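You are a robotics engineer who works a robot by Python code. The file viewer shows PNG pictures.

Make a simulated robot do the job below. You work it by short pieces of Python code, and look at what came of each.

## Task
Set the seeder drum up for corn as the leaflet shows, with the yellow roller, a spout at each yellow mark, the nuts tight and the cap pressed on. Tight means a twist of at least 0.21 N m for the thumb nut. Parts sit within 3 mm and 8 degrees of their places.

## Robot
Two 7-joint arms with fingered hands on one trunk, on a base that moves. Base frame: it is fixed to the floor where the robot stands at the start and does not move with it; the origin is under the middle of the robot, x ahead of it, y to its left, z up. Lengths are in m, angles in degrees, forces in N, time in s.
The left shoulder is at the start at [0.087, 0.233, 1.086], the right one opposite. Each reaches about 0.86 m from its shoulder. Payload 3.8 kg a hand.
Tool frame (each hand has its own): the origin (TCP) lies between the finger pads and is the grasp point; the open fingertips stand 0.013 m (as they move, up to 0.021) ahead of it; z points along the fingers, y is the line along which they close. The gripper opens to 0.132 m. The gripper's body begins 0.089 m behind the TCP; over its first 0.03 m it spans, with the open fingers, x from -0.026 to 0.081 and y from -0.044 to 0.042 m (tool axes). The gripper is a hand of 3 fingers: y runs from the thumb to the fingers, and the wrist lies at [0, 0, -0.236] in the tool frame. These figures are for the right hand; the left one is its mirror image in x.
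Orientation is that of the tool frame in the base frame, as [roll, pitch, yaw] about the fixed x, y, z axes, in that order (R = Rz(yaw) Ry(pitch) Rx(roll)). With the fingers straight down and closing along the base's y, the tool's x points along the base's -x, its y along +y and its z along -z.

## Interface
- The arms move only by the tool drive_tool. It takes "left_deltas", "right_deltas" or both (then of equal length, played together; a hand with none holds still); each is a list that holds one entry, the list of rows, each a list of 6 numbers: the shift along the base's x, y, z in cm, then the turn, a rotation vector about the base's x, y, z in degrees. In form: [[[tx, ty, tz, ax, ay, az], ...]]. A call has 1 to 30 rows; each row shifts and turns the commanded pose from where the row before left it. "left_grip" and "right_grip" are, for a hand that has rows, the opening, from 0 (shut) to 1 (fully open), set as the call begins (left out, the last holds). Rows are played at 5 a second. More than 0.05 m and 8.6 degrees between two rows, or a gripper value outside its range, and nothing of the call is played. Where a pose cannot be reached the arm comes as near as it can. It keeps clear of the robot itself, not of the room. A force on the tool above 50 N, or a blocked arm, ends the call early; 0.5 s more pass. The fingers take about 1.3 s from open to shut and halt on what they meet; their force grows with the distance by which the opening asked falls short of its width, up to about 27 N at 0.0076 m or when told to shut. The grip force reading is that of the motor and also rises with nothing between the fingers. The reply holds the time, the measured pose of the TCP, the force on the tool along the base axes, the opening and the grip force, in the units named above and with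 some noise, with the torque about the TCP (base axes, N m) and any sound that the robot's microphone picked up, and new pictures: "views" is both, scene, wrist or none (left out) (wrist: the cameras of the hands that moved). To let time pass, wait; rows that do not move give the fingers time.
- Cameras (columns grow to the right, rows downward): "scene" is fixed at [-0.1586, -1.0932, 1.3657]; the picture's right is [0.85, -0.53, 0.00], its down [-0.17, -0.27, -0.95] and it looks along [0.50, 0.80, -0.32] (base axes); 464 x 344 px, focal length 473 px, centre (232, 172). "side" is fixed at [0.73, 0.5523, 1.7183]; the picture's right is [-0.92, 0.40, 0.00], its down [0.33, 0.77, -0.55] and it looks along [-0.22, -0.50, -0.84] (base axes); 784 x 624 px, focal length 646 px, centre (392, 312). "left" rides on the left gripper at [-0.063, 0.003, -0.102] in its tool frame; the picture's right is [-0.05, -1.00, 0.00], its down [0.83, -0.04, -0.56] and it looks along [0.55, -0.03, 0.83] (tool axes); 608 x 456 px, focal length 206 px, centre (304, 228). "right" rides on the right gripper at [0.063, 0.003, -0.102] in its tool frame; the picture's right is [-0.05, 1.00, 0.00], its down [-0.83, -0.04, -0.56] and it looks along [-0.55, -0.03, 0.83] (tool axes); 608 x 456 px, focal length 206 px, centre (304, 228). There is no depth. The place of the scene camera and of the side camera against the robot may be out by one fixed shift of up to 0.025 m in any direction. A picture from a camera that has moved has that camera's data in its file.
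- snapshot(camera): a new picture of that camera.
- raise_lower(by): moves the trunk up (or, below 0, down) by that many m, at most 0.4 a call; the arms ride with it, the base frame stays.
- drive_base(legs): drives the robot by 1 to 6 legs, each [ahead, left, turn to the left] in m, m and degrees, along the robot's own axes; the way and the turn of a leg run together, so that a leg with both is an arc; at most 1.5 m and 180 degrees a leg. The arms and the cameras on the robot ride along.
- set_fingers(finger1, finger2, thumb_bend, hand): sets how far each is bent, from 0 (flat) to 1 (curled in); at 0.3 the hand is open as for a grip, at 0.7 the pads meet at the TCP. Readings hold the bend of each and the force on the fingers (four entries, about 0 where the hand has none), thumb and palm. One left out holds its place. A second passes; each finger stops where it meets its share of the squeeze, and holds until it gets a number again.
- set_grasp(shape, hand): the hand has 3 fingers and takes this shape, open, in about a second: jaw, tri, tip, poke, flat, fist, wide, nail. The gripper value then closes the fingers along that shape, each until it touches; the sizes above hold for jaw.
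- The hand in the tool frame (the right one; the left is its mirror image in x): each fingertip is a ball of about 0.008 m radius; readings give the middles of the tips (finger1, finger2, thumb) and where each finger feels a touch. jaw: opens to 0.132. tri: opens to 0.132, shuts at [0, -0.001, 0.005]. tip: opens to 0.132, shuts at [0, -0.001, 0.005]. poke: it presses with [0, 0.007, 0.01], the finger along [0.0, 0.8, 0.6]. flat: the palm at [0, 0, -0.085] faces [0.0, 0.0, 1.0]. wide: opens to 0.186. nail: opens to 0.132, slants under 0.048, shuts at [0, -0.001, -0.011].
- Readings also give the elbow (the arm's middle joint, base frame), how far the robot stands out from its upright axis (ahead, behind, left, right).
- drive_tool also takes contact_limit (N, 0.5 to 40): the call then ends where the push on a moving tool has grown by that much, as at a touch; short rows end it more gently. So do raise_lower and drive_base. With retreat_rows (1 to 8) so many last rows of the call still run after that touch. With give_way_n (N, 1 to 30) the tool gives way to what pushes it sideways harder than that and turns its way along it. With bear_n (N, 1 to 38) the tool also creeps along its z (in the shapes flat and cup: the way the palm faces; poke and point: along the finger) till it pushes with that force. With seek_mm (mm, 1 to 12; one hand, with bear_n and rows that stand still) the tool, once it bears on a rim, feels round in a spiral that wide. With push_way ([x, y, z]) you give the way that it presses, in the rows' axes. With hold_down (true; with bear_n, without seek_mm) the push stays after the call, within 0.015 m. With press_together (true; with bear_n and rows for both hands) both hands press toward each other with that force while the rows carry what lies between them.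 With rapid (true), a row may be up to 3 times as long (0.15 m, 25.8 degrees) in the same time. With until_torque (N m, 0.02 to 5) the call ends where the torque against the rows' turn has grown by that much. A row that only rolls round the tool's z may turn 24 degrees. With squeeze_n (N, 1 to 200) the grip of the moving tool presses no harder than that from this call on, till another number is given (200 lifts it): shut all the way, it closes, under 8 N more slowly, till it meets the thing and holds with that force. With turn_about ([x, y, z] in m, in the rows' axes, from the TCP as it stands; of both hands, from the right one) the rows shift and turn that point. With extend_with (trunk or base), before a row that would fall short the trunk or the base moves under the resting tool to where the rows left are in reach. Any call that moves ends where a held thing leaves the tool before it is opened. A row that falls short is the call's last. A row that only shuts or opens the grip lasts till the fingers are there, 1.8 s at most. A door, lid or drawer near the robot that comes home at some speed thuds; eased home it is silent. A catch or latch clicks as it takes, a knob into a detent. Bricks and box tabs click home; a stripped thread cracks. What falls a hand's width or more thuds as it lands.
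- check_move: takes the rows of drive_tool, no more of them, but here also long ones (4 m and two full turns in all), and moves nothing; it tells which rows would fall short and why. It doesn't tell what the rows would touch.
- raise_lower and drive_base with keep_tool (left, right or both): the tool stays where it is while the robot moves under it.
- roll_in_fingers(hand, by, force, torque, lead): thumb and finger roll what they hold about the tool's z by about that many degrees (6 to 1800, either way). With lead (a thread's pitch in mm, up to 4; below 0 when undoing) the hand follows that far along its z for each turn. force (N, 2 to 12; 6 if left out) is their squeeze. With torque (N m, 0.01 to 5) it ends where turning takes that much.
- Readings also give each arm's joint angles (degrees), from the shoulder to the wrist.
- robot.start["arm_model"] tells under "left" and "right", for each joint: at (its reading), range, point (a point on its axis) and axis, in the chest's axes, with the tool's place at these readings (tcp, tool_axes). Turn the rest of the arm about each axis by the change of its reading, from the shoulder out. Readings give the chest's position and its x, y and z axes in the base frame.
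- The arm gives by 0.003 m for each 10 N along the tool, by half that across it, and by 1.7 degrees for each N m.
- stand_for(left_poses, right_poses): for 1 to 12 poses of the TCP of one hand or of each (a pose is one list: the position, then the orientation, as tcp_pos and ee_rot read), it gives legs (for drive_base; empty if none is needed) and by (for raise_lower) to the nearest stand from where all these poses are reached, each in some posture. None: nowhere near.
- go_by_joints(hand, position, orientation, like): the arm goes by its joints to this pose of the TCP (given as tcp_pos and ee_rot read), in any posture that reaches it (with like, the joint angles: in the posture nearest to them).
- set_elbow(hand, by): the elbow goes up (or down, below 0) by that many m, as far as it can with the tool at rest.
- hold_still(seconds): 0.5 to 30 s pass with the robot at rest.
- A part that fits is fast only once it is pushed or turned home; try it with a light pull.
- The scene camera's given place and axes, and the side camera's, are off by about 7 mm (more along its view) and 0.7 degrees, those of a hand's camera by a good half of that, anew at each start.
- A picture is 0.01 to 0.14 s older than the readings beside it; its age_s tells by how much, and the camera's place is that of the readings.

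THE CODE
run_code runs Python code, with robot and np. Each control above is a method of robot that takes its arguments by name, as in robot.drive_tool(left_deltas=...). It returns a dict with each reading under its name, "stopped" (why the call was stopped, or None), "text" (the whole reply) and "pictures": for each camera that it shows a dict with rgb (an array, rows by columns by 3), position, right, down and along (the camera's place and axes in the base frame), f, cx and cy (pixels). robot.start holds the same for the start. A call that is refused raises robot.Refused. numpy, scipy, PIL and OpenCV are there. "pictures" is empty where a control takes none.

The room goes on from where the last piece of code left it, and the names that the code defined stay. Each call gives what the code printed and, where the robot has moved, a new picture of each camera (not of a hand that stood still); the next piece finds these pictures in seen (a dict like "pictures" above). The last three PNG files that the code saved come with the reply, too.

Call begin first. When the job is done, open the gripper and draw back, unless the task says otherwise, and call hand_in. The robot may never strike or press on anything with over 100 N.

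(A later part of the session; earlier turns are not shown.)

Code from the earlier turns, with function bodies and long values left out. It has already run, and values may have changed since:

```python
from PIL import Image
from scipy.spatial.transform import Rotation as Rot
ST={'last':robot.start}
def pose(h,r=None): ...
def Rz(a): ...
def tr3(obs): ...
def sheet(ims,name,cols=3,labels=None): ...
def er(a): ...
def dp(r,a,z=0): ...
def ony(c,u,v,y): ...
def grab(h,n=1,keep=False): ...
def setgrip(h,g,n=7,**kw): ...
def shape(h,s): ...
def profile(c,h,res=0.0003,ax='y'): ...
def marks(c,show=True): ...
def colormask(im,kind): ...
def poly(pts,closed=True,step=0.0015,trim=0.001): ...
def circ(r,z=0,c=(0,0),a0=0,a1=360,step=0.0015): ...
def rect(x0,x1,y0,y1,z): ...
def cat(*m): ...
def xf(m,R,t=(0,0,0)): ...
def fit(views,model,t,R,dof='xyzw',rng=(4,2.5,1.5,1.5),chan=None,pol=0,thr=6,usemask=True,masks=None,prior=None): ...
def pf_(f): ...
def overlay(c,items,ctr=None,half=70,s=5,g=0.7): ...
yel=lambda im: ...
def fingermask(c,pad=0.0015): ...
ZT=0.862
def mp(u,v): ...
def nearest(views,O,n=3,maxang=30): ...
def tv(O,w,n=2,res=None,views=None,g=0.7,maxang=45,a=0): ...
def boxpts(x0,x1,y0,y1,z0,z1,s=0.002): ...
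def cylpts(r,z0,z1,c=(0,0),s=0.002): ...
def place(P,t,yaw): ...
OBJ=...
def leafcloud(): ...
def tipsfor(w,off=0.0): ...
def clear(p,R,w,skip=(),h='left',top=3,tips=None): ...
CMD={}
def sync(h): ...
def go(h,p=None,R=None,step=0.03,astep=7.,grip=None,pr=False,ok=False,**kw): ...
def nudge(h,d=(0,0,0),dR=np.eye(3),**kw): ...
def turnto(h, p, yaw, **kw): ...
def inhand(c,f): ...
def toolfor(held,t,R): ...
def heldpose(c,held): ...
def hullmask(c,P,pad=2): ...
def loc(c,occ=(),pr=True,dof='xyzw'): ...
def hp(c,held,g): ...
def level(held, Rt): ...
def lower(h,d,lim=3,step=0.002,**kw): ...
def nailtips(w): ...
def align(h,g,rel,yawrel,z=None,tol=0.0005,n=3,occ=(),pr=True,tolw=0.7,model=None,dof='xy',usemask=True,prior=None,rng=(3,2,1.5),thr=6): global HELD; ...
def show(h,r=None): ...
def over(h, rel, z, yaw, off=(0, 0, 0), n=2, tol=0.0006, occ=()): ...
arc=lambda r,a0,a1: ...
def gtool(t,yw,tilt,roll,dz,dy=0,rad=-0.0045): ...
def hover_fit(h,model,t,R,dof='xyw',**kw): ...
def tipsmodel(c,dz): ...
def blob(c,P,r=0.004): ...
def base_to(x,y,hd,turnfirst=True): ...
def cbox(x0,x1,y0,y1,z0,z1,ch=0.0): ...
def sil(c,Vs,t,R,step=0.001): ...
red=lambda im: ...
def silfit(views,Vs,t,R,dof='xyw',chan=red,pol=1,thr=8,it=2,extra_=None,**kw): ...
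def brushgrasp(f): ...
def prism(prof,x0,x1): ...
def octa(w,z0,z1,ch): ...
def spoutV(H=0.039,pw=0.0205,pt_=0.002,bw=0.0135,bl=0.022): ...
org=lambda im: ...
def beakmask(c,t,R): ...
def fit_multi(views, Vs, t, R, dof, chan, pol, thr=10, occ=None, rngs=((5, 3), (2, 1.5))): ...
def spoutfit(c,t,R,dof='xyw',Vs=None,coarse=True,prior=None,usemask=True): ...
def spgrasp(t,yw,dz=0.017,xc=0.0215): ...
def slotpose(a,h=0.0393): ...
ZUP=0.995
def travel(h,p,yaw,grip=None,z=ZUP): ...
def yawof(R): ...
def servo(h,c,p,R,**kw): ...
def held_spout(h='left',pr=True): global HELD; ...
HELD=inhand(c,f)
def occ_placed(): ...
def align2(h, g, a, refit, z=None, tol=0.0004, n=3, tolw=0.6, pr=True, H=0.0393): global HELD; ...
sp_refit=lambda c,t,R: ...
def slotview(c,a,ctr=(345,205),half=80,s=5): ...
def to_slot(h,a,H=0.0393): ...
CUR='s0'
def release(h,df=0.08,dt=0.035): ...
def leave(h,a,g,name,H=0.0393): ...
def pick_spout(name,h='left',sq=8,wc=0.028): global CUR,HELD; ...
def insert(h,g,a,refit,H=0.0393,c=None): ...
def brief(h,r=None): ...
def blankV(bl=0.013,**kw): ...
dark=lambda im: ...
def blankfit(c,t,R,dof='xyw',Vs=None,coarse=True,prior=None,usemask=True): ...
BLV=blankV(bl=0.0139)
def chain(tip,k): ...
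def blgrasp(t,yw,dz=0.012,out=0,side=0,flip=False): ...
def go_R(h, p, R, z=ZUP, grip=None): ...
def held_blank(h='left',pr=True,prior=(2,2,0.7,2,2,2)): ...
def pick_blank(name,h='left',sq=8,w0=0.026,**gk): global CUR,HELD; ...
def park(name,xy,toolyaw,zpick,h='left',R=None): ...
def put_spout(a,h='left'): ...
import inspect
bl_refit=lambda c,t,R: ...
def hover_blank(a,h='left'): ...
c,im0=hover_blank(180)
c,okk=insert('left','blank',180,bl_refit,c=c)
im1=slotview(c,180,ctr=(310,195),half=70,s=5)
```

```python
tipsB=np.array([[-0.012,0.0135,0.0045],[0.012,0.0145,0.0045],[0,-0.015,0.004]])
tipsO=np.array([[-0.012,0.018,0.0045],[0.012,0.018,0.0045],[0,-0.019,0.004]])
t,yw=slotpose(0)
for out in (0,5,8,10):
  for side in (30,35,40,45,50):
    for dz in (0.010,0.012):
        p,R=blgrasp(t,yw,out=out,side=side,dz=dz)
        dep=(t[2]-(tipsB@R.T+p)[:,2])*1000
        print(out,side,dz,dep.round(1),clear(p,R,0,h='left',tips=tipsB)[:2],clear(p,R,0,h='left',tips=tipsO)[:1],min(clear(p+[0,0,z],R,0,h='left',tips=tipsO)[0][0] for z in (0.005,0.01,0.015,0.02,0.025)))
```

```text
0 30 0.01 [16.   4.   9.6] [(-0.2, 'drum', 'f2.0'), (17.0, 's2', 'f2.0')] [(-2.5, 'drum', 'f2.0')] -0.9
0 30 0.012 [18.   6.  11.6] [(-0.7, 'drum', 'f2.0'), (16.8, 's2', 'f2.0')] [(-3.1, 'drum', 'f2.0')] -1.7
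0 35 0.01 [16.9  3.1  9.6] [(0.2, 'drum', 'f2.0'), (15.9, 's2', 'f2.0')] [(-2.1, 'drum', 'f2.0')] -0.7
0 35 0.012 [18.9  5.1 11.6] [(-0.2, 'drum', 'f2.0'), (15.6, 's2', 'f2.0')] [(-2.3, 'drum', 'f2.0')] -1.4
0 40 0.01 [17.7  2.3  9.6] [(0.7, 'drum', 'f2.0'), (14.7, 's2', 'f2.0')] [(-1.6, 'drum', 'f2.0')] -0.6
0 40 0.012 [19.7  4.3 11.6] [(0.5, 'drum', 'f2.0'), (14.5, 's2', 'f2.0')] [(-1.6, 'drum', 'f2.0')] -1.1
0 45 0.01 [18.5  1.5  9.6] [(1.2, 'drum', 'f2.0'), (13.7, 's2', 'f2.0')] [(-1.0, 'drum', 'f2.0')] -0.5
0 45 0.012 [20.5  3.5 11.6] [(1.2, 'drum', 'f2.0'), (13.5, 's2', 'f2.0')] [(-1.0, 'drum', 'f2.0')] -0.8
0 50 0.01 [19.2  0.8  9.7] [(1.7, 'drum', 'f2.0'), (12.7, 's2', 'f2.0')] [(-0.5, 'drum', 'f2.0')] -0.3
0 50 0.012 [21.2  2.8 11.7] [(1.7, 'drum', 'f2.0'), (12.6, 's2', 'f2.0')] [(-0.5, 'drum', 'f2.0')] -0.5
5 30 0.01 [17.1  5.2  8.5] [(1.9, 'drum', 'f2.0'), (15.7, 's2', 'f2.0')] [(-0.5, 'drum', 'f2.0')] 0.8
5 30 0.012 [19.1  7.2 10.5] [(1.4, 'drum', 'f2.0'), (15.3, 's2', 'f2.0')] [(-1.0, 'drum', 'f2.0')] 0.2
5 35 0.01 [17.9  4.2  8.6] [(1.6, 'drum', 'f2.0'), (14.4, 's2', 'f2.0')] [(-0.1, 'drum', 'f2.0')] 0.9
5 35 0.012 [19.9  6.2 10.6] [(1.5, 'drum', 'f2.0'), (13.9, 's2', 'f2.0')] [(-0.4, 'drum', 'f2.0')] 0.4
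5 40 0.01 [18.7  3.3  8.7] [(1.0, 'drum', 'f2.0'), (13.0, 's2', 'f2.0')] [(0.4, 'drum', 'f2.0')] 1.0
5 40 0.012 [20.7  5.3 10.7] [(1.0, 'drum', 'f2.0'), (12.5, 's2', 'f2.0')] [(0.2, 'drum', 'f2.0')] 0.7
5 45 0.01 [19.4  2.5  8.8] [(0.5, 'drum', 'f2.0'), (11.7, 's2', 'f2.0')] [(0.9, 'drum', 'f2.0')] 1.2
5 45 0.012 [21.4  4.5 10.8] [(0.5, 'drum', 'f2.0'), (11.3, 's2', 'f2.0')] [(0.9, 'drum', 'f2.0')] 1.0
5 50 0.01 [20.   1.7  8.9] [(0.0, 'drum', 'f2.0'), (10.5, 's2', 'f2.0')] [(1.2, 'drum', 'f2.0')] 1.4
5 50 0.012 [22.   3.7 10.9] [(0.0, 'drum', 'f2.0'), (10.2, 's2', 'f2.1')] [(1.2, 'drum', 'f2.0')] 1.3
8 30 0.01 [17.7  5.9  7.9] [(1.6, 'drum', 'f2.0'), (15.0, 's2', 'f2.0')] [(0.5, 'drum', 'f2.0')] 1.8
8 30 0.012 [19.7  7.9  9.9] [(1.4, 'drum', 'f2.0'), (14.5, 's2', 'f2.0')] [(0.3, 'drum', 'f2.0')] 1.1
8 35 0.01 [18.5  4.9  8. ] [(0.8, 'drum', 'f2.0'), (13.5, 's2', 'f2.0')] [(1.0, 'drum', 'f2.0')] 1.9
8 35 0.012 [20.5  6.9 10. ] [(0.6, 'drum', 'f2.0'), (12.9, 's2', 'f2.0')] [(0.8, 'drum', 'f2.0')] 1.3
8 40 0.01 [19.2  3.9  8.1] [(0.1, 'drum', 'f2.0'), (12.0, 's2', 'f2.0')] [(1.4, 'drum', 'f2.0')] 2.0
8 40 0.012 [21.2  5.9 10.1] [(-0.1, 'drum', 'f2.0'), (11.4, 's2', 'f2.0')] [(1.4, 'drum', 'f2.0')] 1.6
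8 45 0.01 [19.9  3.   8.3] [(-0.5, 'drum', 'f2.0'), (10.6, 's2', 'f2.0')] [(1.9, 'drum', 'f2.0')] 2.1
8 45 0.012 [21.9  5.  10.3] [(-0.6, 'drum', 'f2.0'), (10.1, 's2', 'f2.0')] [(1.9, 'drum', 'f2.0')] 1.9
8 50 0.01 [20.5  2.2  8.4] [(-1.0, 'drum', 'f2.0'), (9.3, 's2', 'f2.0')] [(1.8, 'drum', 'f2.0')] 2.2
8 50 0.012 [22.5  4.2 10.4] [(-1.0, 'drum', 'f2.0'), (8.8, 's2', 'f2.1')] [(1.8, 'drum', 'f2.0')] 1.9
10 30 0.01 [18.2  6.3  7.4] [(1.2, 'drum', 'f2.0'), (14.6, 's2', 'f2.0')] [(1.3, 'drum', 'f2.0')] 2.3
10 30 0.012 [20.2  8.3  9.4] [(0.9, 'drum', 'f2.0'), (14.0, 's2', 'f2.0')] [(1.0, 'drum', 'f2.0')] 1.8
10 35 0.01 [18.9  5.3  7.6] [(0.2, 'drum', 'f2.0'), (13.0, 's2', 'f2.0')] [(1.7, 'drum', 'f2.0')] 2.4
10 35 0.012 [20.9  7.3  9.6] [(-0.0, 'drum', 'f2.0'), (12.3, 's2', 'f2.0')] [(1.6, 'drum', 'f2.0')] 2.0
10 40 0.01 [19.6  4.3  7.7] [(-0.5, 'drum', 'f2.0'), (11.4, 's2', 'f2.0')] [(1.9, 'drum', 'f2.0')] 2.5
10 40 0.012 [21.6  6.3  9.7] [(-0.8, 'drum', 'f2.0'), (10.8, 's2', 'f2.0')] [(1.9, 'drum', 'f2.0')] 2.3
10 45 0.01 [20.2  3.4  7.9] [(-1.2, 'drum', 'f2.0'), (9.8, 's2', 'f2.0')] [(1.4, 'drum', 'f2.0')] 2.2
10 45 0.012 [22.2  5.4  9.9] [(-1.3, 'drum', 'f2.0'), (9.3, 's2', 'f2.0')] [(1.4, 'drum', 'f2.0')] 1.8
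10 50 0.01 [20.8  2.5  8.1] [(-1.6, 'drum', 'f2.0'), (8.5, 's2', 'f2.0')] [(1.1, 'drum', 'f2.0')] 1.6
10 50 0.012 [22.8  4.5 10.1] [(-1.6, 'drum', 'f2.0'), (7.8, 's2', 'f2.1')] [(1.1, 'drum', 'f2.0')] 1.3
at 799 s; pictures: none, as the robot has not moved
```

```python
def put_blank(a,h='left'):
    c,im0=hover_blank(a,h)
    assert np.linalg.norm(c['e'][:2])<0.0012
    c,okk=insert(h,'blank',a,bl_refit,c=c); show(h); im1=slotview(c,a,ctr=(310,195),half=70,s=5)
    if okk:
        setgrip(h,0.024/0.132,5); show(h); print(ST['last'][h+'_fingertips'],ST['last'][h+'_finger forces'])
        im1=leave(h,a,'blank',CUR)
    sheet([im0,im1],'b.png',2); return okk
c,f=pick_blank('b0')
```

```text
clear [(15.3, 's0', 'f0.0'), (60.0, 'drum', 'f0.1'), (85.1, 'blue', 'f2.0')]
 hover t [0.6435 0.3702 0.9013] yaw -98.95 tilt [0. 0.] n 72/94 rms 0.33 sd [0.19 0.08 0.35] [-0.5  0.5  0. ] [113.5, 85.3, -82.2, 69.1, -77.7, 92.7, 101.3]
 near t [0.6441 0.3706 0.9013] yaw -98.58 tilt [0. 0.] n 65/88 rms 0.40 sd [0.13 0.08 0.29] [  0.3   0.1 -19.1]
 at t [0.6434 0.3707 0.9013] yaw -98.94 tilt [0. 0.] n 92/111 rms 0.42 sd [0.15 0.06 0.24] [-0.1  0.1  0.4]
 6dof on table t [0.6436 0.3709 0.9002] yaw -99.04 tilt [-1.   0.8] n 105/117 rms 0.31 sd [0.47 0.08 0.4  0.29 0.67 0.27]
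z 0.8937 yaw 171.4 F [-0.11, 0.02, 0.1] T [0.0, 0.0, 0.0] w 0.012 g 8.3 q7 102.0  
[[-0.0109, 0.0082, 0.0058], [0.012, 0.0091, 0.0047], [0.0, -0.0077, 0.0035]] [[-0.0128, 0.0137, 0.0053], [0.0122, 0.0158, 0.0044], [0.0002, -0.0139, 0.0034]] [4.6, 3.7, 0.0, 0.0, 8.1, 0.0]
 held t [0.6433 0.3692 0.9016] yaw -100.80 tilt [-1.7 -1. ] n 64/70 rms 0.24 sd [0.5  0.09 0.41 0.32 0.73 0.26] [-0.0001 -0.0051 -0.0082] [4.6, 3.5, 0.0, 0.0, 8.2, 0.1]
z 0.9440 yaw 171.4 F [-0.1, 0.6, -0.3] T [0.02, 0.0, -0.02] w 0.012 g 7.8 q7 101.2  
 held t [0.6414 0.3697 0.9528] yaw -100.85 tilt [-2.7 -1.1] n 84/84 rms 0.18 sd [0.45 0.07 0.4  0.3  0.62 0.22] [-0.0009 -0.005  -0.0088] [4.7, 3.6, 0.1, 0.1, 8.2, 0.1]
at 813 s; pictures: scene, left, side, a.png
```

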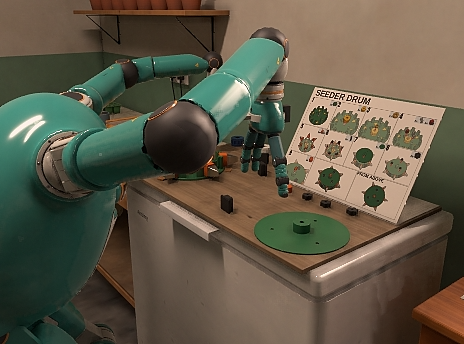

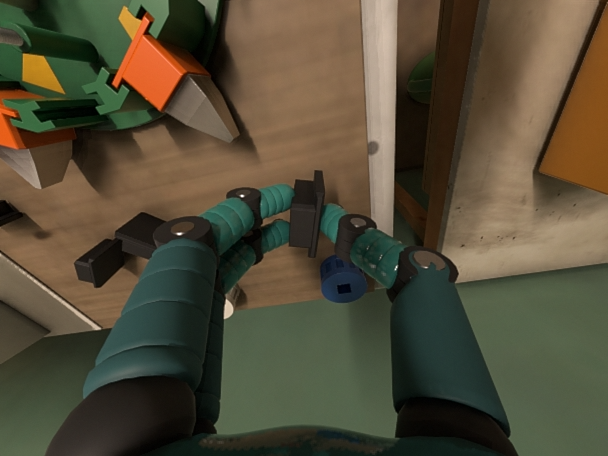

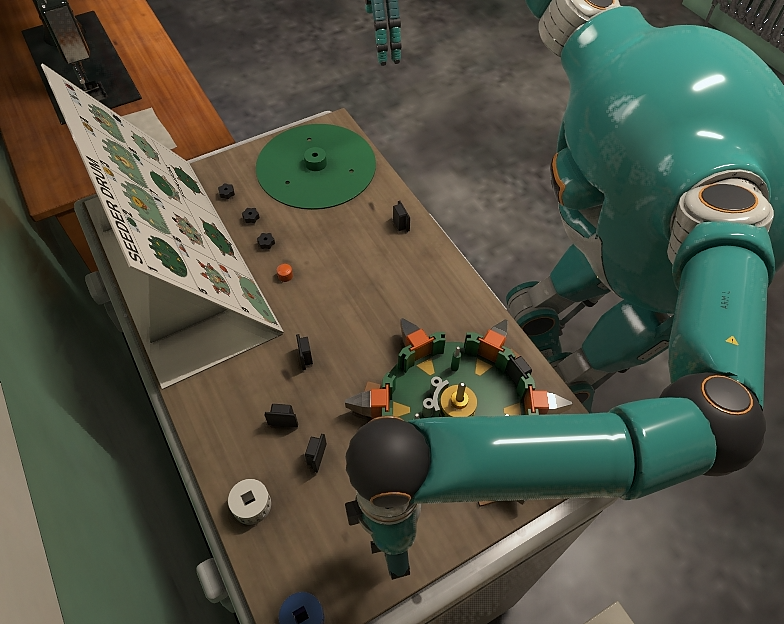

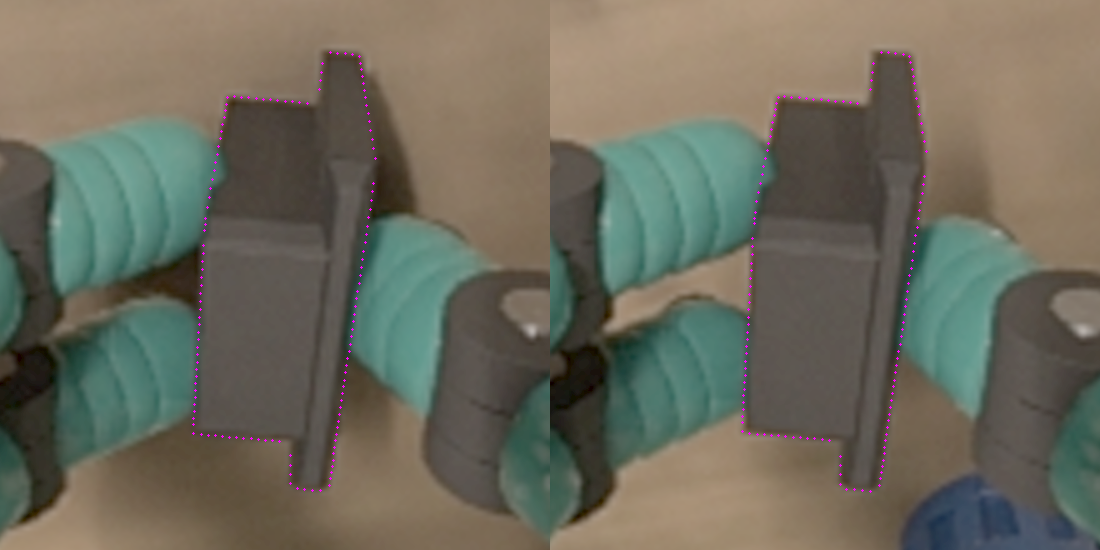

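```python
print(put_blank(60))
```

```text
clear [(4.4, 'drum', 'f0.0'), (15.8, 'brush', 'f2.1'), (20.3, 's4', 'f1.0')]
 q [109.2, 104.5, -73.1, 109.7, -75.9, 89.9, -69.2]
 e(r,t,z) [-0.1 -0.4 -3.2] rot [ 0.2  0.5 -0.4] bottom 46.7 drum [ 0.2  0.1 -0.4] 6.24 153 F [-0.05, 0.34, -0.24] held [-1.1 -5.2 -8.8] 74/80
 e(r,t,z) [ 0.1  0.7 -0.2] rot [ 0.2  0.5 -0.3] bottom 43.7 drum [ 0.  -0.2 -0. ] 6.33 150 F [0.07, -0.05, -0.04] held [-1.1 -5.2 -8.8] 70/76
 e(r,t,z) [-0.2 -0.5 -0.1] rot [ 0.3  0.5 -0.4] bottom 43.6 drum [ 0.2 -0.2 -0. ] 6.18 149 F [0.34, -0.1, -0.26] held [-1.  -5.2 -8.8] 68/78
 e(r,t,z) [ 0.  -0.5 -0.1] rot [ 0.2  0.7 -0.7] bottom 43.6 drum [ 0.2 -0.2 -0. ] 6.18 149 F [0.13, 0.25, -0.39] held [-1.  -5.3 -8.7] 72/83
 e(r,t,z) [0.7 0.4 0.8] rot [-0.  -0.1  0.3] bottom 42.7 drum [ 0.8 -0.1  0.7] 6.29 152 F [-0.26, -0.16, -0.43] held [-1.  -5.3 -8.7] 67/82
 e(r,t,z) [-0.3  0.1  0. ] rot [-0.3 -0.2  0.3] bottom 32.3 drum [-0.5 -0.3 -0.2] 6.33 149 F [-0.51, -0.3, -0.3] held [-1.  -5.4 -8.5] 71/81
 e(r,t,z) [ 0.3 -0.1  0. ] rot [-0.2 -0.2  0.2] bottom 18.7 drum [ 0.8 -0.6 -0.7] 6.35 146 F [0.09, 0.49, -0.2] held [-0.8 -5.4 -8.6] 47/60
 e(r,t,z) [0.8 0.2 0. ] rot [-0.2 -0.1 -0.1] bottom 4.8 drum [-0.5 -0.8 -0.8] 6.27 141 F [0.29, 0.53, 0.12] held [-1.  -5.6 -8.5] 39/45
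 [left] [0.5196, 0.3199, 0.9] z 0.9000 yaw -22.2 F [0.2, -0.8, 1.4] T [0.02, 0.02, 0.0] w 0.0114 g 8.8 q7 -70.5 stopped in row 5 (left hand): the force on the tool changed by as much as was asked; the commanded pose now li 
 e(r,t,z) [1.1 0.9 0. ] rot [-0.3 -0.3  0.1] bottom 0.3 drum [-0.3 -0.5 -0.8] 6.29 134 F [0.04, 0.29, 1.08] held [-1.2 -6.1 -8.6] 33/42
z 0.9000 yaw -22.2 F [0.04, 0.29, 1.08] T [0.0, 0.05, 0.04] w 0.0114 g 8.6 q7 -70.5  
z 0.8996 yaw -22.2 F [-0.08, -0.12, 0.15] T [0.02, -0.01, -0.03] w 0.0259 g 0.1 q7 -70.5  
[[-0.0128, 0.0199, 0.0047], [0.0119, 0.0195, 0.005], [-0.0002, -0.0206, 0.0042]] [0.0, 0.0, 0.0, 0.0, 0.1, 0.0]
 drum d [ 0.3 -0.1  0.1] yaw 6.32 n 154 / 160 sd [0.09 0.14 0.19 0.05]
 seated d(r,t,z) [-0.6 -0.7 -3.1] t [0.5176 0.3149 0.9063] yaw 68.64 tilt [0. 0.] n 55/62 rms 0.27 sd [0.55 0.22 1.24 0.56]
True
at 843 s; pictures: scene, left, side, b.png
```

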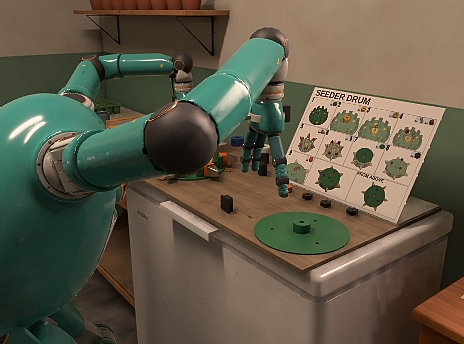

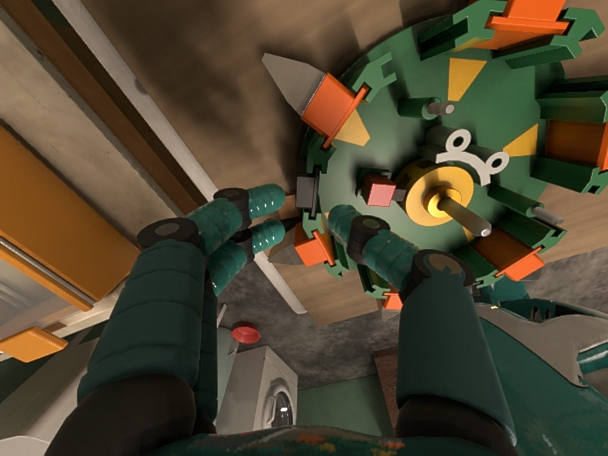

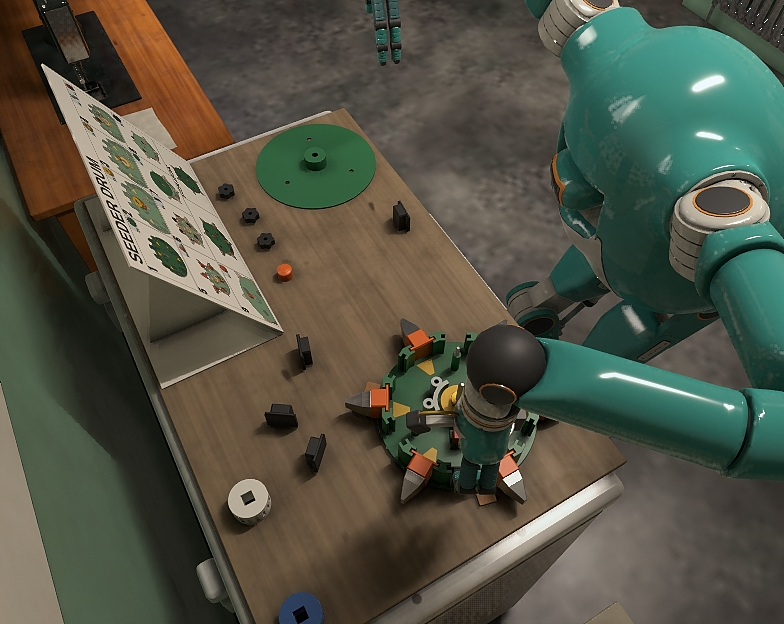

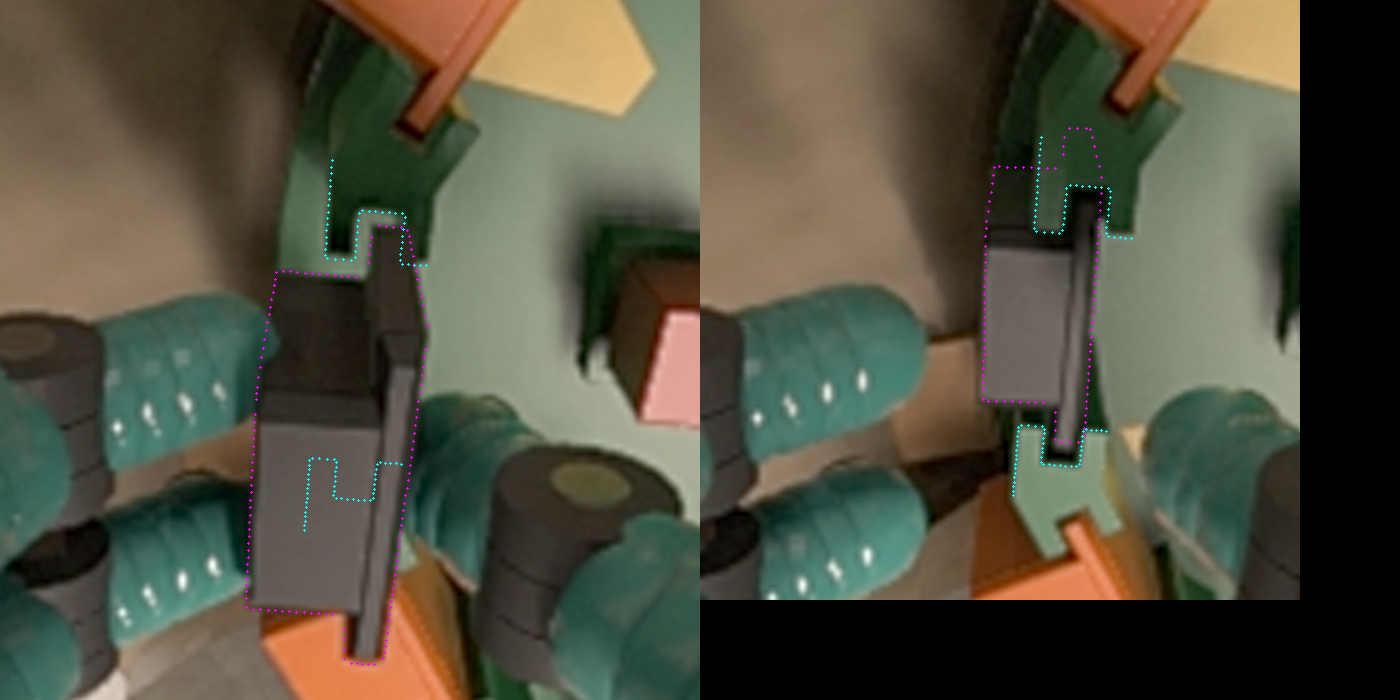

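```python
def tw(R_):
    zz=R_[:,2]; ax=np.cross(zz,[0,0,-1]); s=np.linalg.norm(ax)
    Q=Rot.from_rotvec(ax/s*np.arcsin(min(1,s))).as_matrix() if s>1e-6 else np.eye(3)
    y=yawof(Q@R_); return y,Rz(-y)@R_
def chk(h,p,R,way=0,z=0.995,extra_=()):
    p0,R0=pose(h); y0,T0=tw(R0); y1,T1=tw(R); d=(y1-y0+180)%360-180
    if way and np.sign(d)!=way: d+=360*way
    n=int(abs(d)//60)+1; rv=Rot.from_matrix(T1@T0.T).as_rotvec()
    W=[(p0,R0),(np.r_[p0[:2],max(z,p0[2])],R0)]+[(np.r_[(p0+(p-p0)*i/n)[:2],z],Rz(y0+d*i/n)@Rot.from_rotvec(rv*i/n).as_matrix()@T0) for i in range(1,n+1)]+[(p,R)]+list(extra_)
    rows=[list(map(float,np.r_[(b[0]-a[0])*100,Rot.from_matrix(b[1]@a[1].T).as_rotvec(degrees=True)])) for a,b in zip(W,W[1:])]
    return robot.check_move(**{h+'_deltas':[rows]})['text'][:420]
GK=dict(out=12,side=25,dz=0.009); GKm=dict(out=12,side=-25,dz=0.009)
for nm,gk,way in (('b1',{},-1),('b1',{},1),('b1',GK,-1),('b1',GKm,-1),('b3',{},1),('b3',GK,1),('b4',GK,1),('b2',GKm,-1),('b2',GK,-1)):
    g,t,yw=OBJ[nm]; p,R=blgrasp(np.r_[t[:2],ZT+0.0393],yw,**gk); print(nm,gk,way,clear(p,R,0.026,[nm])[:2],chk('left',p,R,way))
for a,gk,way in ((300,{},-1),(300,{},1),(0,GK,-1),(0,GKm,-1),(120,GK,1),(120,GKm,1),(240,GK,1),(240,GKm,1)):
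    t,yw=slotpose(a); p,R=blgrasp(t,yw,**gk); print(a,gk,way,clear(p,R,0,tips=tipsB)[:2],chk('left',p,R,way))
```

```text
b1 {} -1 [(14.1, 'b3', 'f0.0'), (39.8, 'white', 'f1.0')] left hand would fall short: row 3, 4 (row 3: joint 7 at its end (1 is at the shoulder); short by 0.02 m and 10.0 degrees; another posture of the arm reaches the last pose; with extend_with the robot looks for a place from which the rows are in reach)
left fingertips at the last pose, as now bent (base frame): [[0.693, 0.188, 0.889], [0.707, 0.207, 0.889], [0.667, 0.222, 0.89]]
b1 {} 1 [(14.1, 'b3', 'f0.0'), (39.8, 'white', 'f1.0')] every row is in reach
left fingertips at the last pose, as now bent (base frame): [[0.693, 0.188, 0.889], [0.707, 0.207, 0.889], [0.667, 0.222, 0.89]]
b1 {'out': 12, 'side': 25, 'dz': 0.009} -1 [(4.4, 'b3', 'f0.1'), (41.6, 'white', 'f1.0')] left hand would fall short: row 3 (row 3: joint 7 at its end (1 is at the shoulder); short by 0.005 m and 2.0 degrees; another posture of the arm reaches the last pose; with extend_with the robot looks for a place from which the rows are in reach)
left fingertips at the last pose, as now bent (base frame): [[0.694, 0.191, 0.883], [0.707, 0.208, 0.893], [0.666, 0.22, 0.897]]
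b1 {'out': 12, 'side': -25, 'dz': 0.009} -1 [(16.3, 'b3', 'f0.0'), (30.0, 'white', 'f1.1')] left hand would fall short: row 3, 4 (row 3: joint 6, 7 at its end (1 is at the shoulder); short by 0.046 m and 26.0 degrees; no clear posture reaches the last pose from here; it does with the base 0.1 m ahead and 0.0 to the left; it does with the tool turned by [4.0, -29.0, 5.0] degrees about the base axes; with extend_with the robot looks for a place from which the rows are in reach)
left fingertips at the last pos
b3 {} 1 [(30.9, 'b4', 'f0.1'), (36.6, 'b1', 'f2.0')] every row is in reach
left fingertips at the last pose, as now bent (base frame): [[0.686, 0.129, 0.889], [0.708, 0.118, 0.889], [0.715, 0.16, 0.89]]
b3 {'out': 12, 'side': 25, 'dz': 0.009} 1 [(19.5, 'b4', 'f0.1'), (28.5, 'b1', 'f2.1')] every row is in reach
left fingertips at the last pose, as now bent (base frame): [[0.689, 0.128, 0.883], [0.709, 0.118, 0.893], [0.713, 0.161, 0.897]]
b4 {'out': 12, 'side': 25, 'dz': 0.009} 1 [(43.9, 'leaf', 'f2.0'), (49.7, 's2', 'cam')] every row is in reach
left fingertips at the last pose, as now bent (base frame): [[0.625, 0.07, 0.883], [0.622, 0.048, 0.893], [0.664, 0.056, 0.897]]
b2 {'out': 12, 'side': -25, 'dz': 0.009} -1 [(79.1, 'cover', 'f0.0'), (139.1, 'cap', 'f1.1')] every row is in reach
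left fingertips at the last pose, as now bent (base frame): [[0.43, -0.14, 0.893], [0.43, -0.118, 0.883], [0.39, -0.125, 0.897]]
b2 {'out': 12, 'side': 25, 'dz': 0.009} -1 [(70.7, 'cover', 'f0.1'), (145.3, 'cap', 'f1.1')] every row is in reach
left fingertips at the last pose, as now bent (base frame): [[0.43, -0.136, 0.883], [0.43, -0.114, 0.893], [0.39, -0.129, 0.897]]
300 {} -1 [(4.6, 'drum', 'f0.0'), (20.8, 's1', 'f0.0')] every row is in reach
left fingertips at the last pose, as now bent (base frame): [[0.542, 0.118, 0.897], [0.562, 0.132, 0.897], [0.528, 0.158, 0.898]]
300 {} 1 [(4.6, 'drum', 'f0.0'), (20.8, 's1', 'f0.0')] left hand would fall short: row 6 (row 6: joint 3, 7 at its end (1 is at the shoulder); short by 0.024 m and 1.0 degrees; another posture of the arm reaches the last pose; with extend_with the robot looks for a place from which the rows are in reach)
left fingertips at the last pose, as now bent (base frame): [[0.542, 0.118, 0.897], [0.561, 0.132, 0.897], [0.527, 0.158, 0.898]]
0 {'out': 12, 'side': 25, 'dz': 0.009} -1 [(2.1, 'drum', 'f2.0'), (16.2, 's2', 'f2.0')] every row is in reach
left fingertips at the last pose, as now bent (base frame): [[0.602, 0.23, 0.891], [0.6, 0.252, 0.901], [0.562, 0.233, 0.905]]
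0 {'out': 12, 'side': -25, 'dz': 0.009} -1 [(2.2, 'drum', 'f2.0'), (16.2, 's0', 'f2.0')] every row is in reach
left fingertips at the last pose, as now bent (base frame): [[0.603, 0.226, 0.901], [0.6, 0.248, 0.891], [0.561, 0.237, 0.905]]
120 {'out': 12, 'side': 25, 'dz': 0.009} 1 [(2.1, 'drum', 'f2.0'), (16.2, 's4', 'f2.0')] every row is in reach
left fingertips at the last pose, as now bent (base frame): [[0.412, 0.331, 0.891], [0.394, 0.318, 0.901], [0.43, 0.294, 0.905]]
120 {'out': 12, 'side': -25, 'dz': 0.009} 1 [(1.7, 'drum', 'f2.0'), (16.2, 's3', 'f2.0')] left hand would fall short: row 3 (row 3: joint 4 at its end (1 is at the shoulder); short by 0.074 m and 0.0 degrees; the last pose is in reach with the trunk moved by -0.1 m; with extend_with the robot looks for a place from which the rows are in reach)
left fingertips at the last pose, as now bent (base frame): [[0.415, 0.333, 0.901], [0.397, 0.32, 0.891], [0.427, 0.292, 0.905]]
240 {'out': 12, 'side': 25, 'dz': 0.009} 1 [(1.5, 'drum', 'f2.0'), (16.2, 's5', 'f2.0')] left hand would fall short: row 6 (row 6: joint 4, 6 at its end (1 is at the shoulder); short by 0.076 m and 0.0 degrees; another posture of the arm reaches the last pose; with extend_with the robot looks for a place from which the rows are in reach)
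left fingertips at the last pose, as now bent (base frame): [[0.42, 0.116, 0.891], [0.44, 0.107, 0.901], [0.442, 0.149, 0.905]]
240 {'out': 12, 'side': -25, 'dz': 0.009} 1 [(2.3, 'drum', 'f2.0'), (16.2, 's1', 'f2.0')] every row is in reach
left fingertips at the last pose, as now bent (base frame): [[0.416, 0.117, 0.901], [0.436, 0.108, 0.891], [0.446, 0.148, 0.905]]
at 843 s; pictures: scene, side
```

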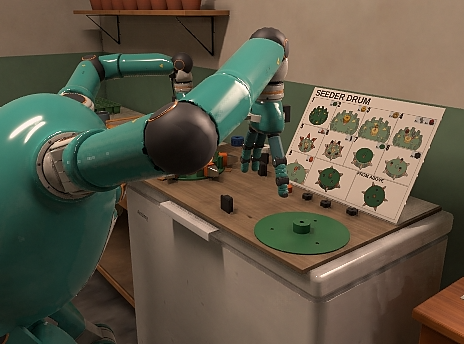

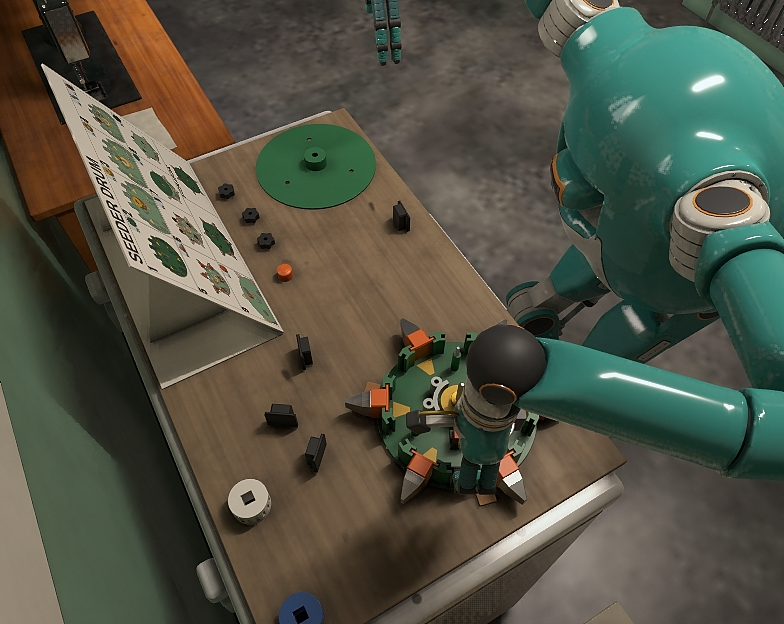

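```python
WAY=[0]
def go_R(h,p,R,z=ZUP,grip=None):
    p0,R0=CMD[h]
    if p0[2]<z-0.005: go(h,np.r_[p0[:2],z],step=0.02)
    p0,R0=CMD[h]; p0=p0.copy()
    y0,T0=tw(R0); y1,T1=tw(R); q7=ST['last'][h+'_joint angles'][6]; sg=1 if h=='left' else -1; d=(y1-y0+180)%360-180
    if WAY[0]:
        if np.sign(d)!=WAY[0]: d+=360*WAY[0]
        WAY[0]=0
    elif abs(q7+sg*d)>abs(q7+sg*(d-360*np.sign(d))): d-=360*np.sign(d)
    n=int(abs(d)//120)+1; rv=Rot.from_matrix(T1@T0.T).as_rotvec()
    for i in range(1,n+1): go(h,p0+(np.r_[p[:2],z]-p0)*i/n,Rz(y0+d*i/n)@Rot.from_rotvec(rv*i/n).as_matrix()@T0,grip=grip)
def to_slot(h,a,H=0.0393):
    t,yw=slotpose(a,H); pt,Rt=toolfor(HELD,t,Rz(yw))
    print(' clear',clear(pt,Rt,0,[CUR],tips=ST['last'][h+'_fingertips'],h=h))
    go_R(h,pt,Rt,z=pt[2]+0.105)
    go(h,pt+[0,0,0.047],Rt,step=0.015); print(' q',ST['last'][h+'_joint angles'])
c,f=pick_blank('b4',**GK)
```

```text
clear [(43.9, 'leaf', 'f2.0'), (49.7, 's2', 'cam'), (56.4, 'b1', 'cam')]
 hover t [0.6499 0.0568 0.9013] yaw 169.24 tilt [0. 0.] n 106/125 rms 0.33 sd [0.06 0.19 0.25] [ 0.7 -0.2  0. ] [111.6, 71.3, -75.2, 86.6, -70.2, 66.1, 42.0]
 near t [0.6502 0.0569 0.9013] yaw 169.03 tilt [0. 0.] n 102/123 rms 0.28 sd [0.05 0.2  0.23] [  0.2   0.3 -20.5]
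 at t [0.6503 0.057  0.9013] yaw 169.29 tilt [0. 0.] n 104/129 rms 0.27 sd [0.05 0.15 0.19] [ 1.2  0.9 -0.4]
 6dof on table t [0.6504 0.0557 0.9004] yaw 168.80 tilt [ 0.1 -1. ] n 115/125 rms 0.25 sd [0.11 0.48 0.25 1.01 0.24 0.22]
z 0.8973 yaw 79.0 F [0.0, 0.09, 0.25] T [0.01, -0.01, 0.0] w 0.0153 g 8.1 q7 39.8  
[[-0.0115, 0.0091, 0.006], [0.0118, 0.0092, 0.0061], [-0.0007, -0.0084, 0.0032]] [[-0.0111, 0.0153, 0.0053], [0.0117, 0.0151, 0.0049], [-0.0001, -0.0149, 0.0031]] [3.1, 2.8, 0.1, 0.0, 5.9, 0.0]
 held t [0.6476 0.0562 0.9017] yaw 170.34 tilt [-5.1  0.6] n 77/86 rms 0.20 sd [0.16 0.79 0.31 1.52 0.3  0.33] [ 0.0047 -0.0063 -0.0016] [3.0, 2.9, 0.0, 0.0, 5.9, 0.1]
z 0.9475 yaw 79.0 F [0.2, 0.1, -0.5] T [-0.02, -0.03, 0.0] w 0.0153 g 7.8 q7 40.4  
 held t [0.647  0.0575 0.9526] yaw 170.92 tilt [-4.9  1.5] n 87/87 rms 0.25 sd [0.17 0.76 0.28 1.48 0.28 0.36] [ 0.004  -0.0062 -0.0021] [3.0, 2.8, 0.1, 0.1, 5.8, 0.0]
at 859 s; pictures: scene, left, side, a.png
```

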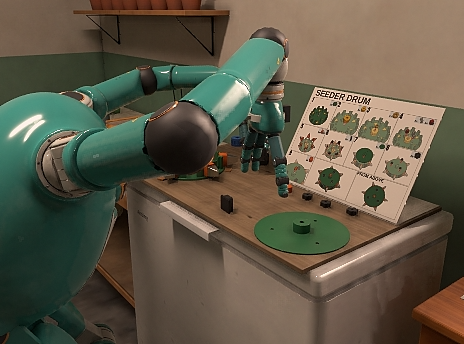

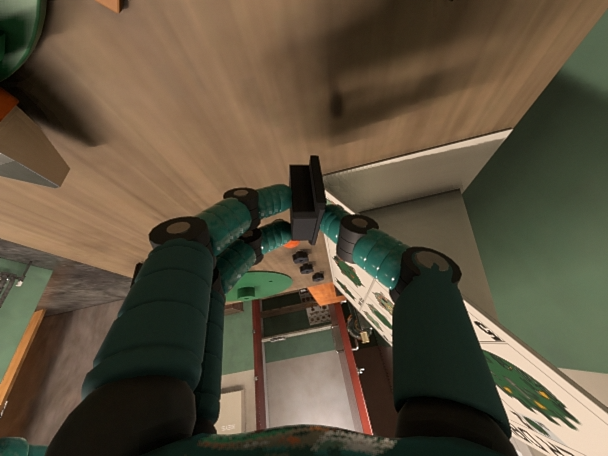

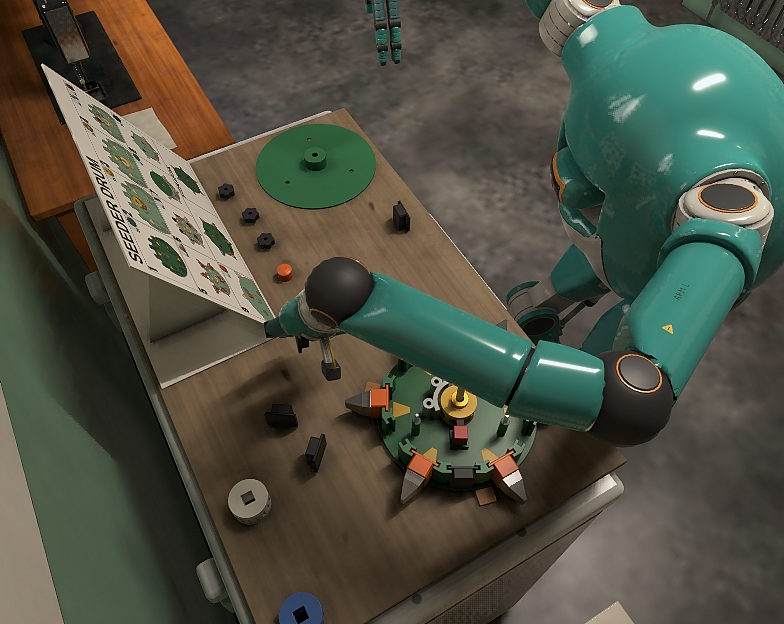

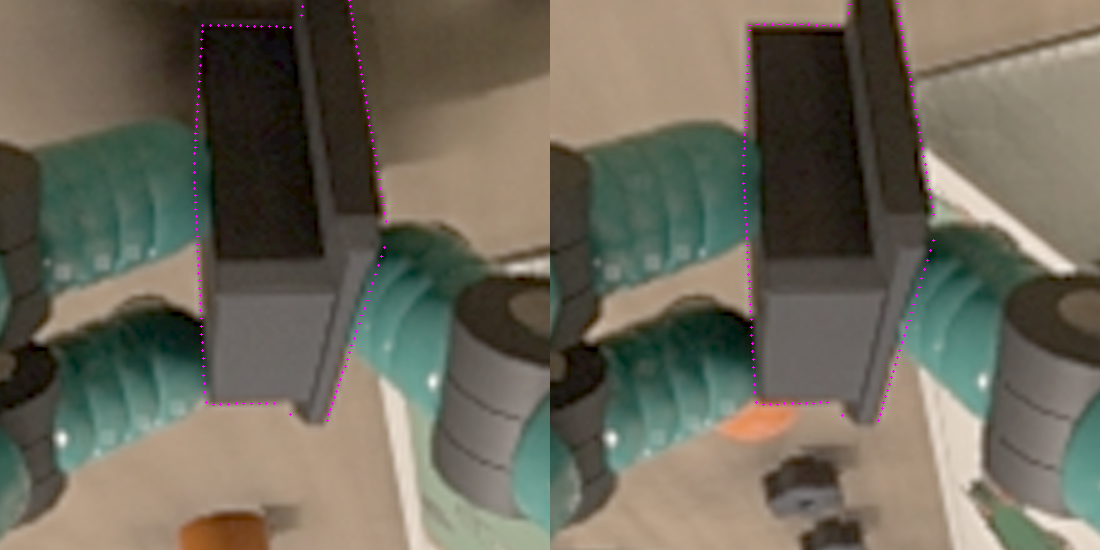

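```python
src=inspect.getsource(fit)
src=src.replace("def fit(","def fitL(").replace("prior=None):","prior=None,AX=np.eye(3)):")
src=src.replace("dP=np.eye(3)[j]*1e-3 if j<3 else np.cross(np.eye(3)[j-3],Pw-t)","dP=AX[:,j]*1e-3 if j<3 else np.cross(AX[:,j-3],Pw-t)")
src=src.replace("cur=np.r_[(t-t00)*1000,Rot.from_matrix(R@R00.T).as_rotvec(degrees=True)][idx]","cur=np.r_[(t-t00)@AX*1000,Rot.from_matrix(R@R00.T).as_rotvec(degrees=True)@AX][idx]")
src=src.replace("t=t+d[:3]/1000; R=Rot.from_rotvec(d[3:],degrees=True)","t=t+AX@d[:3]/1000; R=Rot.from_rotvec(AX@d[3:],degrees=True)")
exec(src)
def bl_loc(c,t,R,prior=(1,1,0.3,0.4,0.6),dof='xyzvw'):
    for rg in ((4,2.5),(2,1.5)):
        M=sil(c,BLV,t,R); f=fitL([c],M,t,R,dof=dof,rng=rg,thr=3.5,prior=list(prior),AX=R.copy()); t,R=f['t'],f['R']
    f['M']=M; return f
c=grab('left'); t,R=heldpose(c,HELD); y=np.degrees(np.arctan2(R[1,0],R[0,0])); t[2]=0.9013+0.0502
f=bl_loc(c,t,Rz(y),prior=(2,2,0.5,3,3)); print(pf_(f),inhand(c,f)[0]); HELD=inhand(c,f)
im=overlay(c,[(f['M'],f['t'],f['R'])],ctr=(305,200),half=55,s=6,g=0.55); Image.fromarray(im).save('a.png')
bl_refit=lambda c,t,R: bl_loc(c,t,R)
c,im0=hover_blank(120)
```

```text
t [0.6471 0.0567 0.9519] yaw 170.94 tilt [-4.6  0.7] n 86/87 rms 0.25 sd [0.15 0.33 0.32 0.27 0.28] [ 0.0044 -0.0064 -0.0014]
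 clear [(2.0, 'drum', 'f2.0'), (16.2, 's4', 'f2.0'), (22.2, 's3', 'f1.0')]
 q [100.7, 115.3, -72.3, 109.4, -46.7, 90.6, -23.1]
 e(r,t,z) [ 1.3 -0.2 -4.2] rot [-0.   0.2  0.3] bottom 47.7 drum [ 0.4 -0.   0.1] 6.3 129 F [-0.06, -0.04, -0.22] held [ 4.3 -7.1 -1.5] 65/82
 e(r,t,z) [-0.7 -0.2  0.1] rot [-0.   0.7  0. ] bottom 43.4 drum [0.3 0.1 0.3] 6.33 128 F [-0.04, 0.38, -0.07] held [ 4.4 -7.  -1.4] 67/78
 e(r,t,z) [-0.8 -0.2  0.1] rot [0.  1.  0.2] bottom 43.4 drum [0.4 0.  0.3] 6.33 132 F [-0.51, -0.05, -0.2] held [ 4.4 -7.1 -1.3] 63/75
 e(r,t,z) [0.5 0.7 0.2] rot [ 0.1 -0.9  0.4] bottom 43.3 drum [-0.9 -0.3  0.2] 6.36 122 F [-0.11, -0.09, -0.31] held [ 4.  -6.7 -1.4] 77/88
 e(r,t,z) [0.2 0.  0.7] rot [-0.2 -0.3 -0.4] bottom 42.8 drum [-0.4 -0.  -0.4] 6.22 126 F [0.1, -0.03, -0.42] held [ 4.  -6.7 -1.3] 76/85
at 870 s; pictures: scene, left, side, a.png, b.png
```

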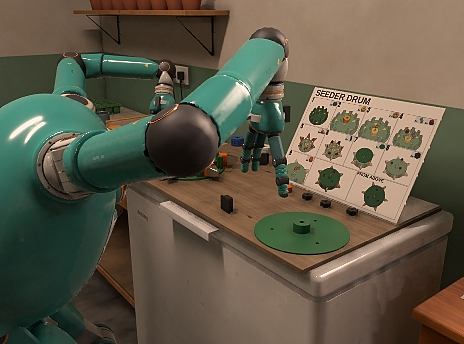

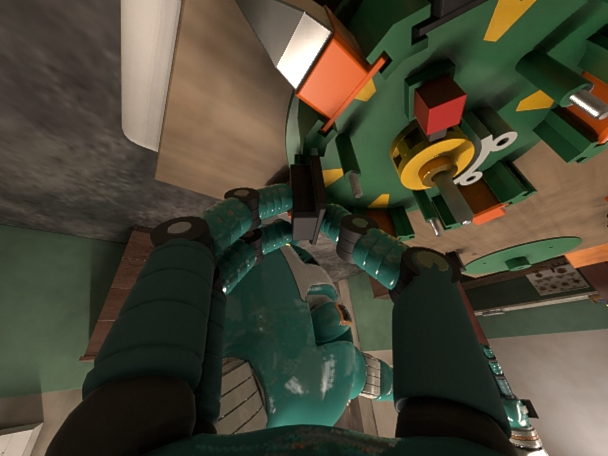

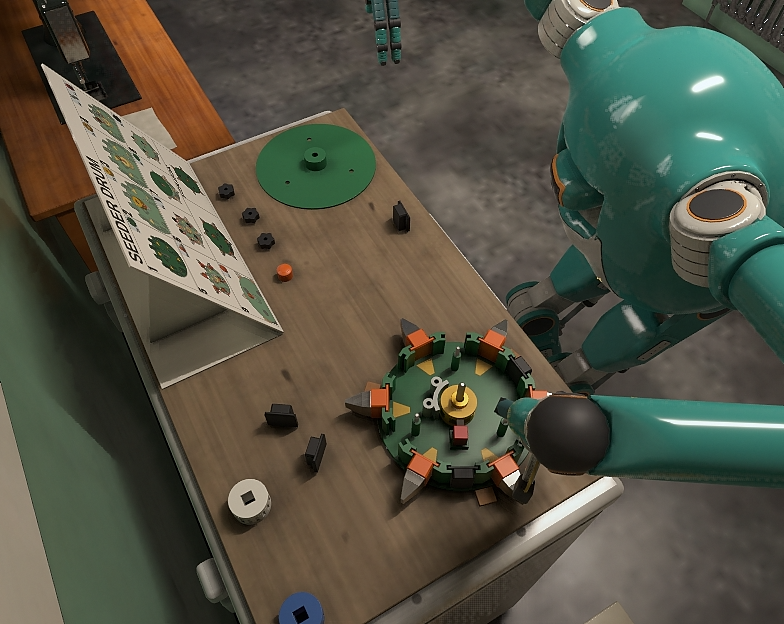

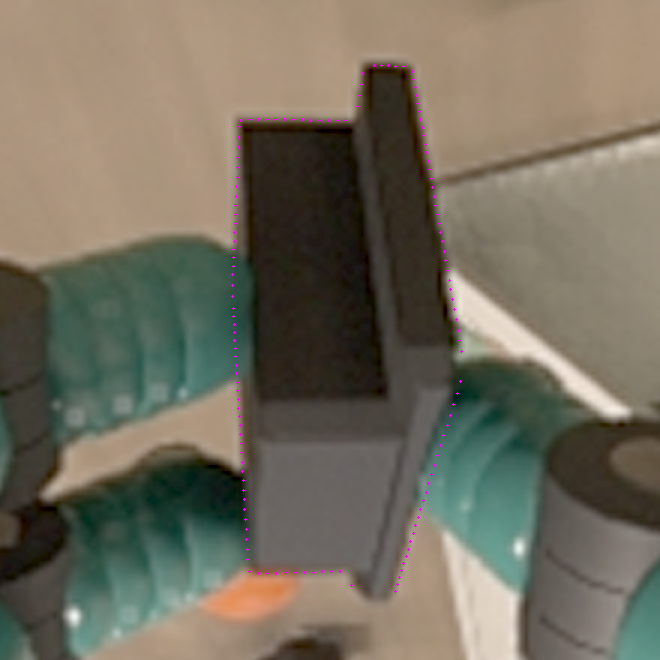

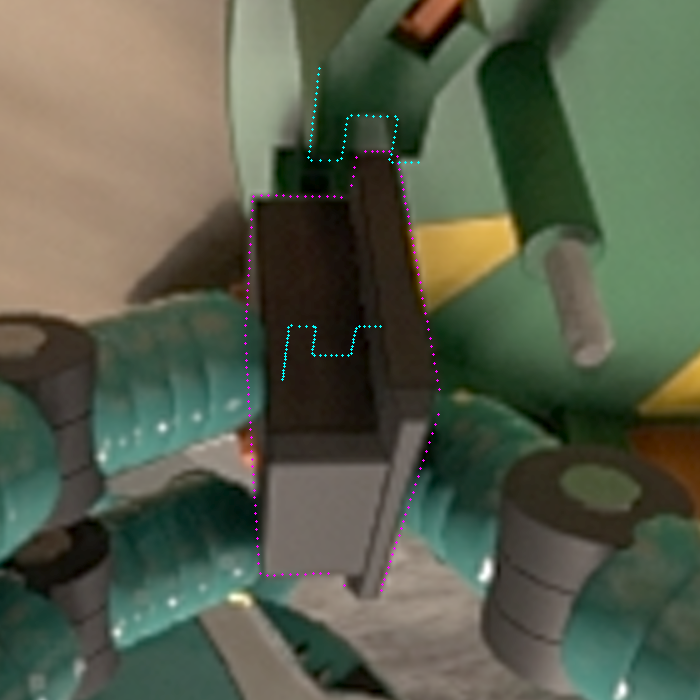

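```python
def insert_to(h,a,c,stop=0.003):
    for it in range(8):
        hb=c['hb']
        if hb<stop+0.0012: break
        F=np.array(ST['last'][h+'_mean force']); Fl=np.r_[F[:2],0]
        if it:
            corr=c['e']*0.6*(np.linalg.norm(c['e'])>0.0005)+(Fl*0.0003 if np.linalg.norm(Fl)>1.0 else 0)
            if np.linalg.norm(corr)>0.001: corr*=0.001/np.linalg.norm(corr)
            if np.linalg.norm(corr)>0.0003: nudge(h,corr)
        d=0.010 if hb>0.038 else (0.014 if hb>0.024 else min(0.008,hb-stop))
        r=nudge(h,[0,0,-d],step=0.001 if hb>0.038 else 0.0015,contact_limit=3)
        c=align2(h,'blank',a,bl_refit,n=0); print('   touch',ST['last'].get(h+'_touch'),ST['last'][h+'_finger forces'])
        if r['stopped']: return c,False
    return c,True
c,okk=insert_to('left',120,c); show('left'); print(okk)
Image.fromarray(slotview(c,120,ctr=(315,195),half=70,s=6)).save('b.png')
```

```text
e(r,t,z) [ 0.3 -1.9  0. ] rot [-0.2 -0.5 -0.1] bottom 32.6 drum [-0.1  0.3 -0.4] 6.28 139 F [0.17, 0.46, -0.2] held [ 4.4 -6.6 -1.2] 59/68
   touch [[-0.0127, 0.008, 0.0063], [0.0109, 0.0077, 0.0062], [0.0002, -0.0095, 0.0036]] [3.1, 2.7, 0.0, 0.0, 5.8, 0.0]
 e(r,t,z) [ 0.2 -0.8  0. ] rot [-0.2 -0.8  0.3] bottom 20.0 drum [-0.1 -0.3 -0.4] 6.33 110 F [-0.11, -0.38, -0.14] held [ 4.6 -6.8 -0.9] 51/58
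   touch [[-0.011, 0.008, 0.0059], [0.0112, 0.008, 0.0057], [0.0003, -0.0091, 0.003]] [3.0, 2.9, 0.1, 0.1, 6.0, 0.1]
 e(r,t,z) [ 0.6 -1.5  0. ] rot [-0.2 -0.8  0.8] bottom 12.2 drum [ 0.2  0.2 -0.4] 6.28 96 F [-2.47, -1.72, 0.6] held [ 5.6 -6.9 -0.6] 40/46
   touch [[-0.0114, 0.0075, 0.0059], [0.0114, 0.0076, 0.0053], [-0.0002, -0.0085, 0.0037]] [2.7, 3.7, 0.0, 0.1, 6.0, 0.0]
 e(r,t,z) [ 0.5 -1.9  0. ] rot [-0.1 -1.1  1.2] bottom 4.5 drum [ 0.6 -0.7  0.5] 6.17 80 F [-2.14, -1.88, 1.29] held [ 5.7 -7.1 -0.5] 37/44
   touch [[-0.012, 0.0079, 0.0048], [0.0116, 0.0075, 0.0053], [0.0005, -0.0089, 0.0028]] [2.7, 3.1, 0.0, 0.0, 6.6, 0.0]
 e(r,t,z) [ 0.5 -1.6  0. ] rot [-0.1 -1.2  1.5] bottom 3.0 drum [ 0.7 -0.4  0.9] 6.26 70 F [-2.02, -2.18, 1.26] held [ 5.8 -7.2 -0.4] 31/44
   touch [[-0.0105, 0.0084, 0.0053], [0.012, 0.0075, 0.0048], [-0.0005, -0.009, 0.0023]] [2.7, 3.3, 0.0, 0.1, 6.6, 0.1]
z 0.9096 yaw 37.0 F [-2.02, -2.18, 1.26] T [-0.03, 0.02, -0.05] w 0.0142 g 8.3 q7 -26.4  
True
at 882 s; pictures: scene, left, side, b.png
```

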